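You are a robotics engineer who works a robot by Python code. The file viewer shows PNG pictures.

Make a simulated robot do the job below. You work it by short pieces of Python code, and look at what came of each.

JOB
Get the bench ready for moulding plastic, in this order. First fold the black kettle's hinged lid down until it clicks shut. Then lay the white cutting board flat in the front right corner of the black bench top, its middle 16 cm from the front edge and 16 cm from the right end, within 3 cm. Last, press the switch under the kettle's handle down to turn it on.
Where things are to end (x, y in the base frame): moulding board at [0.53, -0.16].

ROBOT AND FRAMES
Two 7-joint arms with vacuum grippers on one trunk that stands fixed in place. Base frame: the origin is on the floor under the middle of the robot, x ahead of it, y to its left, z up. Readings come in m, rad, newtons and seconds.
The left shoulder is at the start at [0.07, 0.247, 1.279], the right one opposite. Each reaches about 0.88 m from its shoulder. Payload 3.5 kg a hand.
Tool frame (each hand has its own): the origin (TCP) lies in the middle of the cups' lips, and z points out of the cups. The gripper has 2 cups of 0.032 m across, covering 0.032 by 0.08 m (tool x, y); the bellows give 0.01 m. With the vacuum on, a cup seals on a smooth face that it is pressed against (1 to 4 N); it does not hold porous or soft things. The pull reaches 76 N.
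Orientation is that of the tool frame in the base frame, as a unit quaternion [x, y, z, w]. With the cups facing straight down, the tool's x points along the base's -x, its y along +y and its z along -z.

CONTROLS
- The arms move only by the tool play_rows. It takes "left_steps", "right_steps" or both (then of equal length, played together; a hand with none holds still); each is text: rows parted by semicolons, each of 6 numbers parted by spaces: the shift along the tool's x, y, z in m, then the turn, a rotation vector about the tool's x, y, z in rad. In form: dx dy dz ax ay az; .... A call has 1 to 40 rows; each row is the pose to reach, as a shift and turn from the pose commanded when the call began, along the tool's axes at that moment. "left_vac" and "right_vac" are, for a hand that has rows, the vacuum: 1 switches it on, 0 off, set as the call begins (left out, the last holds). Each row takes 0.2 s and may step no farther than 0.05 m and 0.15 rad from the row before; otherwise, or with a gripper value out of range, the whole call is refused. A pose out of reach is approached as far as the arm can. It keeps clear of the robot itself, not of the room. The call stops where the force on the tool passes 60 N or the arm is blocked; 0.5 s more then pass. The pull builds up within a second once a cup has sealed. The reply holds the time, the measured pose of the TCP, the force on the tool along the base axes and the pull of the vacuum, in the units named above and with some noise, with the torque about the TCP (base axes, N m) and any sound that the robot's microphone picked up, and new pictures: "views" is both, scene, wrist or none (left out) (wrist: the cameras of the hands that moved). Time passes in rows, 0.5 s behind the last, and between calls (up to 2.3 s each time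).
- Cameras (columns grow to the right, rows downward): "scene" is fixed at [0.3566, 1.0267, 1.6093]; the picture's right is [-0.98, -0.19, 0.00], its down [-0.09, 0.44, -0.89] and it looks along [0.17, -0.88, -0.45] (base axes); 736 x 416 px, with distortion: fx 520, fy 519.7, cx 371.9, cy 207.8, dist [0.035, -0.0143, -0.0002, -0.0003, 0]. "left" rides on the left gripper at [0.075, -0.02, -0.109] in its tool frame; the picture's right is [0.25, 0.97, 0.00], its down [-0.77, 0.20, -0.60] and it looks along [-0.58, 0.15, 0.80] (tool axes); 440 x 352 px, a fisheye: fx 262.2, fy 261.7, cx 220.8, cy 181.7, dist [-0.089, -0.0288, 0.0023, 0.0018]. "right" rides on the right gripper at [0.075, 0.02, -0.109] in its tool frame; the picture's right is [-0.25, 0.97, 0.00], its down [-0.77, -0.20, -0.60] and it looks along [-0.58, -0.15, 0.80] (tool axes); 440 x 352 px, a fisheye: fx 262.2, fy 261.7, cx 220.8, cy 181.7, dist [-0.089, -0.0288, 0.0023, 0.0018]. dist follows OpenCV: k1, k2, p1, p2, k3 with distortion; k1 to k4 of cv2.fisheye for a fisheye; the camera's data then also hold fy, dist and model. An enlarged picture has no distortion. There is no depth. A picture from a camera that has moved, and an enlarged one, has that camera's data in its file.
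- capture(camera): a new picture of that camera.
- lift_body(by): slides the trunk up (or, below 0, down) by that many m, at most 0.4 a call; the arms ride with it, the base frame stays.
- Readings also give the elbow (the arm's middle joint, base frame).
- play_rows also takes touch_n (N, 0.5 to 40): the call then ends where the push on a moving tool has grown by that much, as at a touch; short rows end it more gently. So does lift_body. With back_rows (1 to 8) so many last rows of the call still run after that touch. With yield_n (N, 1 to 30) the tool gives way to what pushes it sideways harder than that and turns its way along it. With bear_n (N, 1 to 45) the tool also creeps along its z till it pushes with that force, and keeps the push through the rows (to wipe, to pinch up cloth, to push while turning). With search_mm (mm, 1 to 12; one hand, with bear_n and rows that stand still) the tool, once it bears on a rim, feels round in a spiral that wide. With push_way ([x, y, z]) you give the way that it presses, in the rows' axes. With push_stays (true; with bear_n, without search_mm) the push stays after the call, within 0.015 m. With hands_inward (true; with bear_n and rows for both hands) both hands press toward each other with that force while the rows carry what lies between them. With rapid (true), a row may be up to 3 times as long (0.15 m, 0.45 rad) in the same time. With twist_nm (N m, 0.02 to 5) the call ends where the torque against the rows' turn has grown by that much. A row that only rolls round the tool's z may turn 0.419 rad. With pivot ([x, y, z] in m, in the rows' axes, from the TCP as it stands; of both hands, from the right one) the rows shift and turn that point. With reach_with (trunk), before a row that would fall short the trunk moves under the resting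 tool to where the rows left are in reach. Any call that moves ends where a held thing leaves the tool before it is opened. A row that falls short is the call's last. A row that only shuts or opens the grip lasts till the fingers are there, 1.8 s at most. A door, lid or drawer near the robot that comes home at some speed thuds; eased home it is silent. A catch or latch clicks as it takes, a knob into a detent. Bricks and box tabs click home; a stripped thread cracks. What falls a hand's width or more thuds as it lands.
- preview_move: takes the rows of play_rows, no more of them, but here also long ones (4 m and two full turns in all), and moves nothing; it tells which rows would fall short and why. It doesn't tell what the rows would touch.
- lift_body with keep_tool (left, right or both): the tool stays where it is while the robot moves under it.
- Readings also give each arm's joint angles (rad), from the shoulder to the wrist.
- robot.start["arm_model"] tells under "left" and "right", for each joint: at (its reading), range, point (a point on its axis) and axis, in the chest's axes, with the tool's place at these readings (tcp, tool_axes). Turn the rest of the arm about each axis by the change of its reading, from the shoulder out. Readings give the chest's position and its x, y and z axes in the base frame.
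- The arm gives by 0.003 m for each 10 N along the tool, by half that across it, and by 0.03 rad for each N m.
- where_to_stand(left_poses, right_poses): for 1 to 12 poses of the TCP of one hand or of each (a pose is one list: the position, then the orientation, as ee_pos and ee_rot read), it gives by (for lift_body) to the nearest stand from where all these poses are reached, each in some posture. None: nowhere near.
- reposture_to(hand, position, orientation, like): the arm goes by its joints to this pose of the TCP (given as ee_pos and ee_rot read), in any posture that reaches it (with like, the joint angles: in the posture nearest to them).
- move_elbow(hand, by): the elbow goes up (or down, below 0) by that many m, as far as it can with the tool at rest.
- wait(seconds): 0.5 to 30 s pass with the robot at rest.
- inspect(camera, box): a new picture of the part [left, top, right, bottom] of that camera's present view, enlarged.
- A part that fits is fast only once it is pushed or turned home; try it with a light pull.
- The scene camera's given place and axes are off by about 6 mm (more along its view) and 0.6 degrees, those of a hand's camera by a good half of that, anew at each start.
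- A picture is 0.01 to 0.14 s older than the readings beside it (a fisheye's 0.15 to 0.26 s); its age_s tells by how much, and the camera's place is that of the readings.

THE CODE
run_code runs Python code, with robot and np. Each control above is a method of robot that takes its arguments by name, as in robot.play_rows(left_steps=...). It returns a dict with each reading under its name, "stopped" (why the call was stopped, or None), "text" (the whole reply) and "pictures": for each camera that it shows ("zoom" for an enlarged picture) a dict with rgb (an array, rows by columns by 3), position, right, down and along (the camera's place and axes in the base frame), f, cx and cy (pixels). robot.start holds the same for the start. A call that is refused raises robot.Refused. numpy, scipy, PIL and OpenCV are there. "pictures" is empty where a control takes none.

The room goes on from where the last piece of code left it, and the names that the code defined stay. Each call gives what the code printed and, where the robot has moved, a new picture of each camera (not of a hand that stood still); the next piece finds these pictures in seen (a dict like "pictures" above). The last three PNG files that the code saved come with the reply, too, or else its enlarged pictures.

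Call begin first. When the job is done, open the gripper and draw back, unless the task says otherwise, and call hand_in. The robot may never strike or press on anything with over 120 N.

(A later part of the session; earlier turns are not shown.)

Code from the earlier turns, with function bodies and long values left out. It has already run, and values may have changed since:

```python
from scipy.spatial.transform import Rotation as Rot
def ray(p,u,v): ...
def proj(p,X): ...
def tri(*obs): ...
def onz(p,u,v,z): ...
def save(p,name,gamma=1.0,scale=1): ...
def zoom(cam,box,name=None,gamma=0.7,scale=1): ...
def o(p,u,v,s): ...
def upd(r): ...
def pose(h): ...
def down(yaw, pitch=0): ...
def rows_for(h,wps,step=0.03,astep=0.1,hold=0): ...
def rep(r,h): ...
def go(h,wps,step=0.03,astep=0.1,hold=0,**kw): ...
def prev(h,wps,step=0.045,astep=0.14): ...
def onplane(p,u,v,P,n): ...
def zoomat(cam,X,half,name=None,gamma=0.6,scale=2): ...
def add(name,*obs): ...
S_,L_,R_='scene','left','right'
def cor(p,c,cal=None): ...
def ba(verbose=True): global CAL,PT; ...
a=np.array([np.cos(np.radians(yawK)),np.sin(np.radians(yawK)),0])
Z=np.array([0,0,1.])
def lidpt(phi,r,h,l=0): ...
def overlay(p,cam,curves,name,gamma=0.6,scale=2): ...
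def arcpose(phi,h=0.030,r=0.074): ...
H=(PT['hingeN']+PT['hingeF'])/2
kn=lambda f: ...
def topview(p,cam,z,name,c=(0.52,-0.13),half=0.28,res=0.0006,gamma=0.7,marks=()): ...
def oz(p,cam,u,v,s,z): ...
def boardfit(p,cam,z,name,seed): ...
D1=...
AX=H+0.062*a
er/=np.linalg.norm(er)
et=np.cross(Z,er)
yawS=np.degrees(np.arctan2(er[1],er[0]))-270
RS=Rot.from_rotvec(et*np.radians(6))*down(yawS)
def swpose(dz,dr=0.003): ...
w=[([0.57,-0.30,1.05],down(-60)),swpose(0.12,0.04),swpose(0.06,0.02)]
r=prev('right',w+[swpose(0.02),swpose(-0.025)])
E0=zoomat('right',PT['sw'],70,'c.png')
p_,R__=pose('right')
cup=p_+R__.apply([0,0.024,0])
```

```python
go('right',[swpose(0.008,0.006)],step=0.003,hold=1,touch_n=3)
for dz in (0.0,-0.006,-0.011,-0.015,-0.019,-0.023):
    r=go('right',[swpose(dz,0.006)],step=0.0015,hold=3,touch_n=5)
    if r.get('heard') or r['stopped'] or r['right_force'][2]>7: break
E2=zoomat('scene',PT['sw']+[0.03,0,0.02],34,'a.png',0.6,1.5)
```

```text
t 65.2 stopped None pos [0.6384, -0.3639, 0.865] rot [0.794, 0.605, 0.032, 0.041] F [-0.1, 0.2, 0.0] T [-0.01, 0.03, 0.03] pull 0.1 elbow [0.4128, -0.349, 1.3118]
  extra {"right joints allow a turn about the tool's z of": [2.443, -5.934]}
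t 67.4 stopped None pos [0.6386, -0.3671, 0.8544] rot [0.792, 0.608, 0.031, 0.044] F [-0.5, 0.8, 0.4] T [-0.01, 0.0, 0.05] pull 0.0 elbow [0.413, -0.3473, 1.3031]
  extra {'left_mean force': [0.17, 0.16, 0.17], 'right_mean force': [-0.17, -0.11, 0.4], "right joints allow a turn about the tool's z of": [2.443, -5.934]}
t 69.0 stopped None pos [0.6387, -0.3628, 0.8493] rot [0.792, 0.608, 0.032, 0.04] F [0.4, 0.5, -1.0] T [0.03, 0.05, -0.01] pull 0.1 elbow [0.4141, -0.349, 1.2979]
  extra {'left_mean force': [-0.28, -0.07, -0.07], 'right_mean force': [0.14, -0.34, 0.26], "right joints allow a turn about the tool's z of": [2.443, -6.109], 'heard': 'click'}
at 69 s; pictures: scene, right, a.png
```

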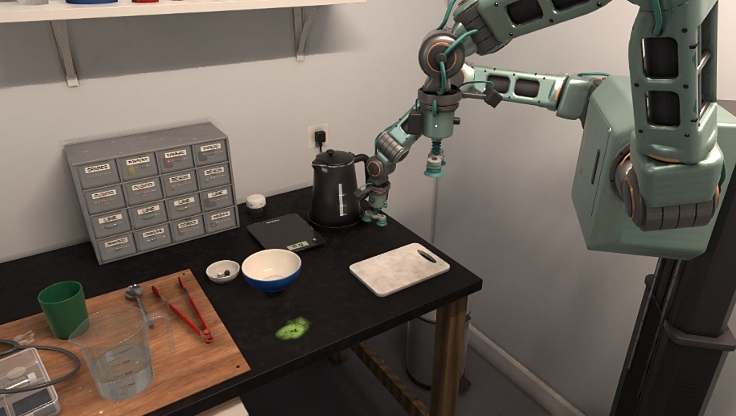

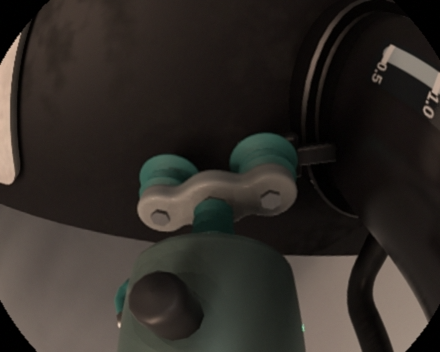

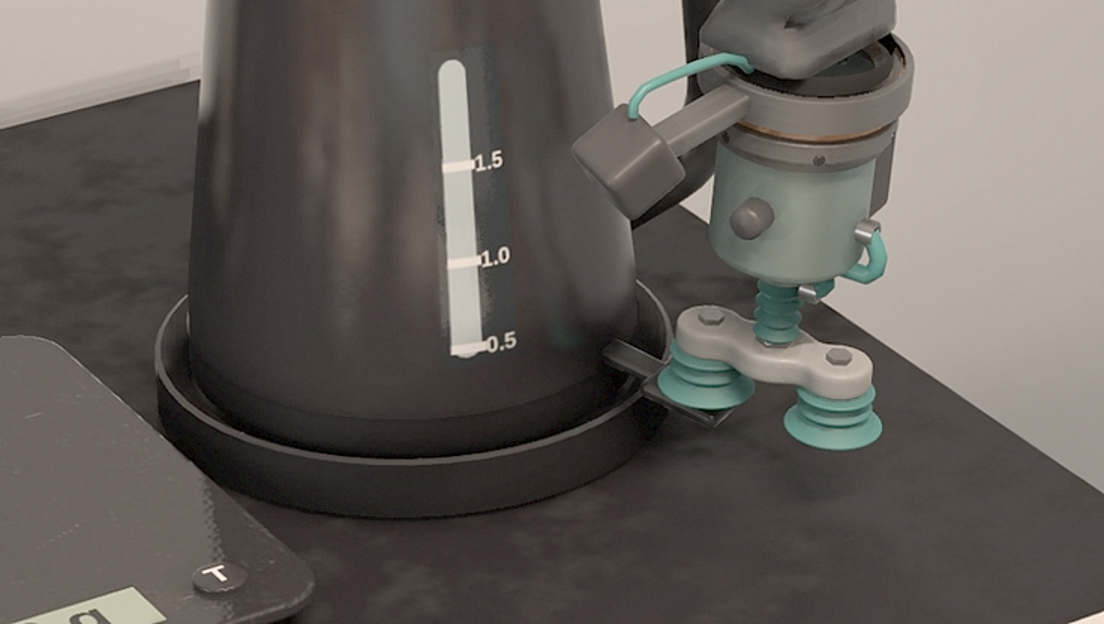

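```python
go('right',[swpose(0.02,0.008),swpose(0.06,0.02)],step=0.008,hold=2)
E3=zoomat('right',PT['sw'],70,'b.png')
go('right',[swpose(0.12,0.05),([0.55,-0.33,1.06],down(-60)),([0.45,-0.40,1.18],down(0))],step=0.025,hold=1)
r=upd(robot.wait(seconds=3));rep(r,'right')
E4=zoomat('scene',PT['sw']+[0.03,0,0.02],34,'a.png',0.6,1.5)
E5=zoomat('scene',[0.70,-0.32,0.92],85,'c.png',0.7,1.5)
```

```text
t 71.6 stopped None pos [0.6244, -0.3609, 0.9151] rot [0.794, 0.606, 0.032, 0.044] F [0.3, 0.0, 0.1] T [0.01, 0.0, 0.03] pull 0.0 elbow [0.4016, -0.3558, 1.3702]
  extra {'left_mean force': [0.49, 0.03, 0.01], 'right_mean force': [-0.26, 0.12, 0.19], "right joints allow a turn about the tool's z of": [2.094, -5.585]}
t 76.6 stopped None pos [0.4519, -0.3993, 1.1811] rot [0.002, 1.0, 0.0, 0.0] F [0.3, -0.8, 0.9] T [-0.03, -0.01, -0.01] pull 0.1 elbow [0.2155, -0.3156, 1.5982]
  extra {"right joints allow a turn about the tool's z of": [3.665, -2.793]}
t 79.6 stopped None pos [0.4516, -0.3993, 1.1813] rot [0.002, 1.0, 0.0, 0.001] F [0.1, 0.4, -0.2] T [-0.03, 0.01, 0.01] pull 0.0 elbow [0.2155, -0.3156, 1.5982]
  extra {'left_mean force': [0.04, 0.07, -0.08], 'right_mean force': [0.09, 0.03, -0.19]}
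at 80 s; pictures: scene, right, b.png, a.png, c.png
```

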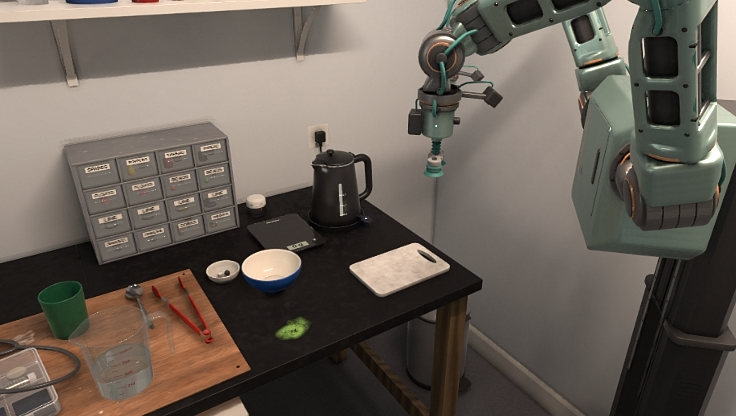

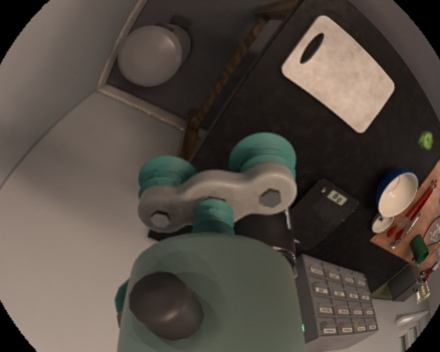

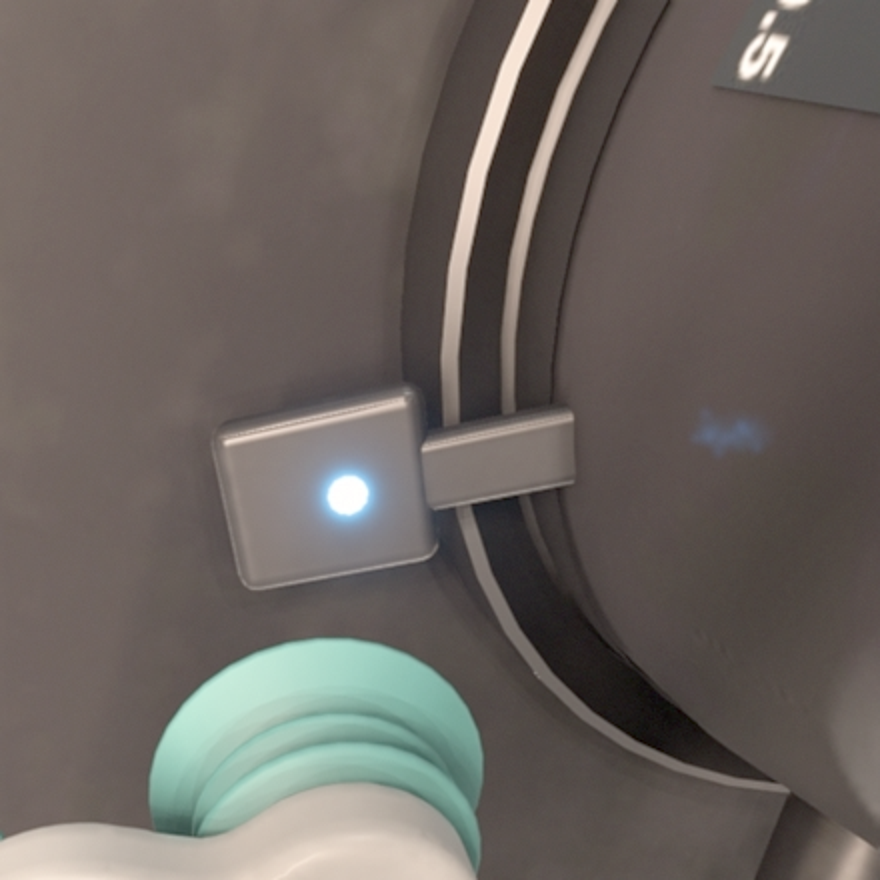

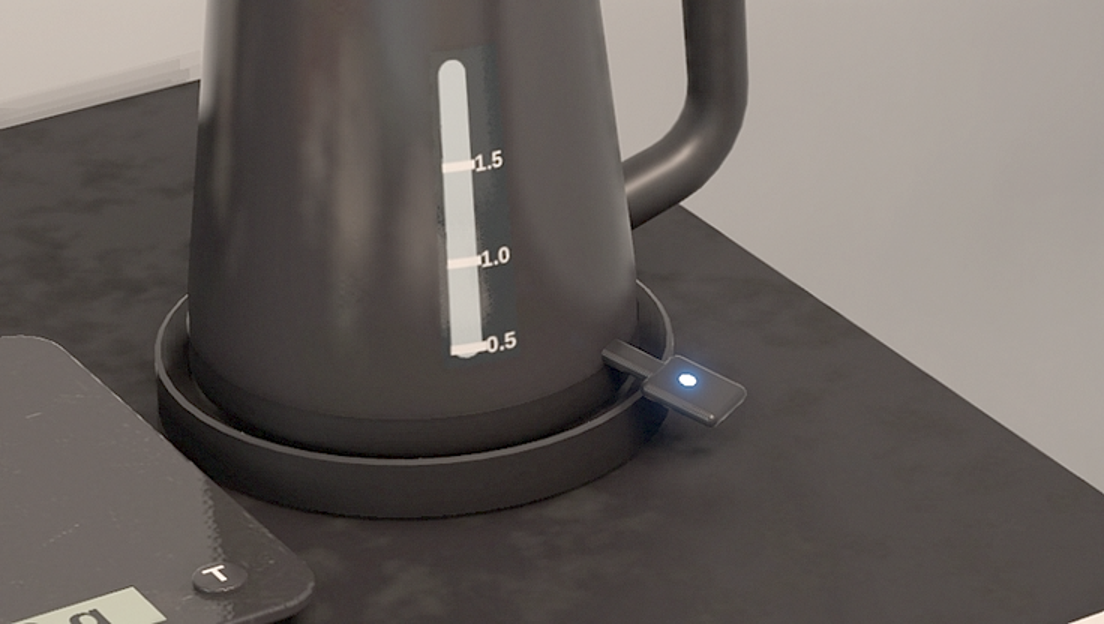

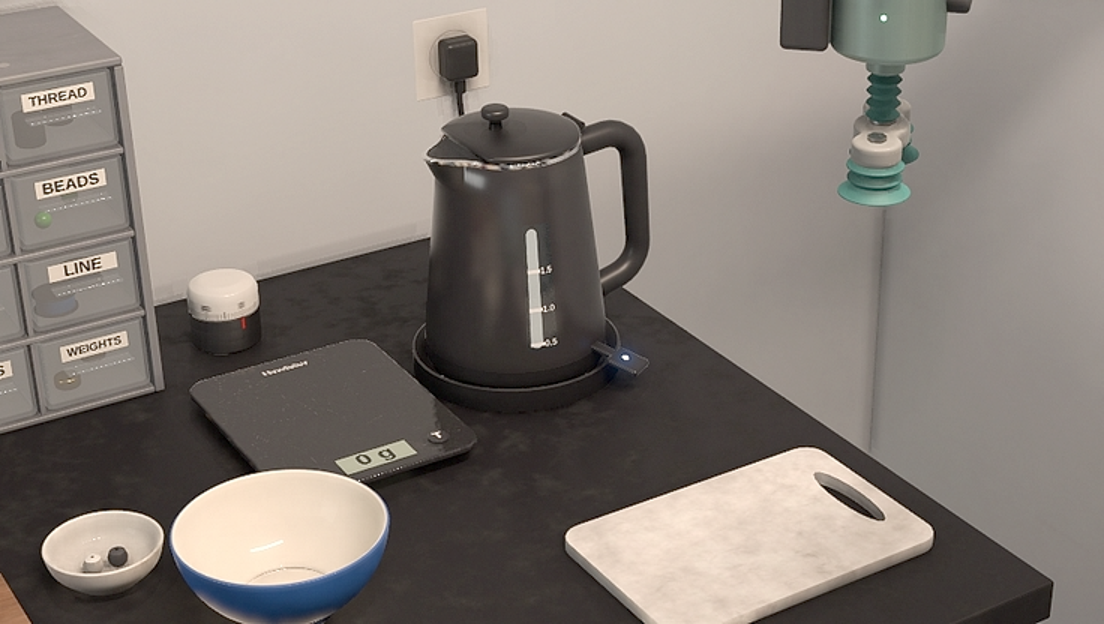

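Request:
hand_in()

```text
Handed in.
```

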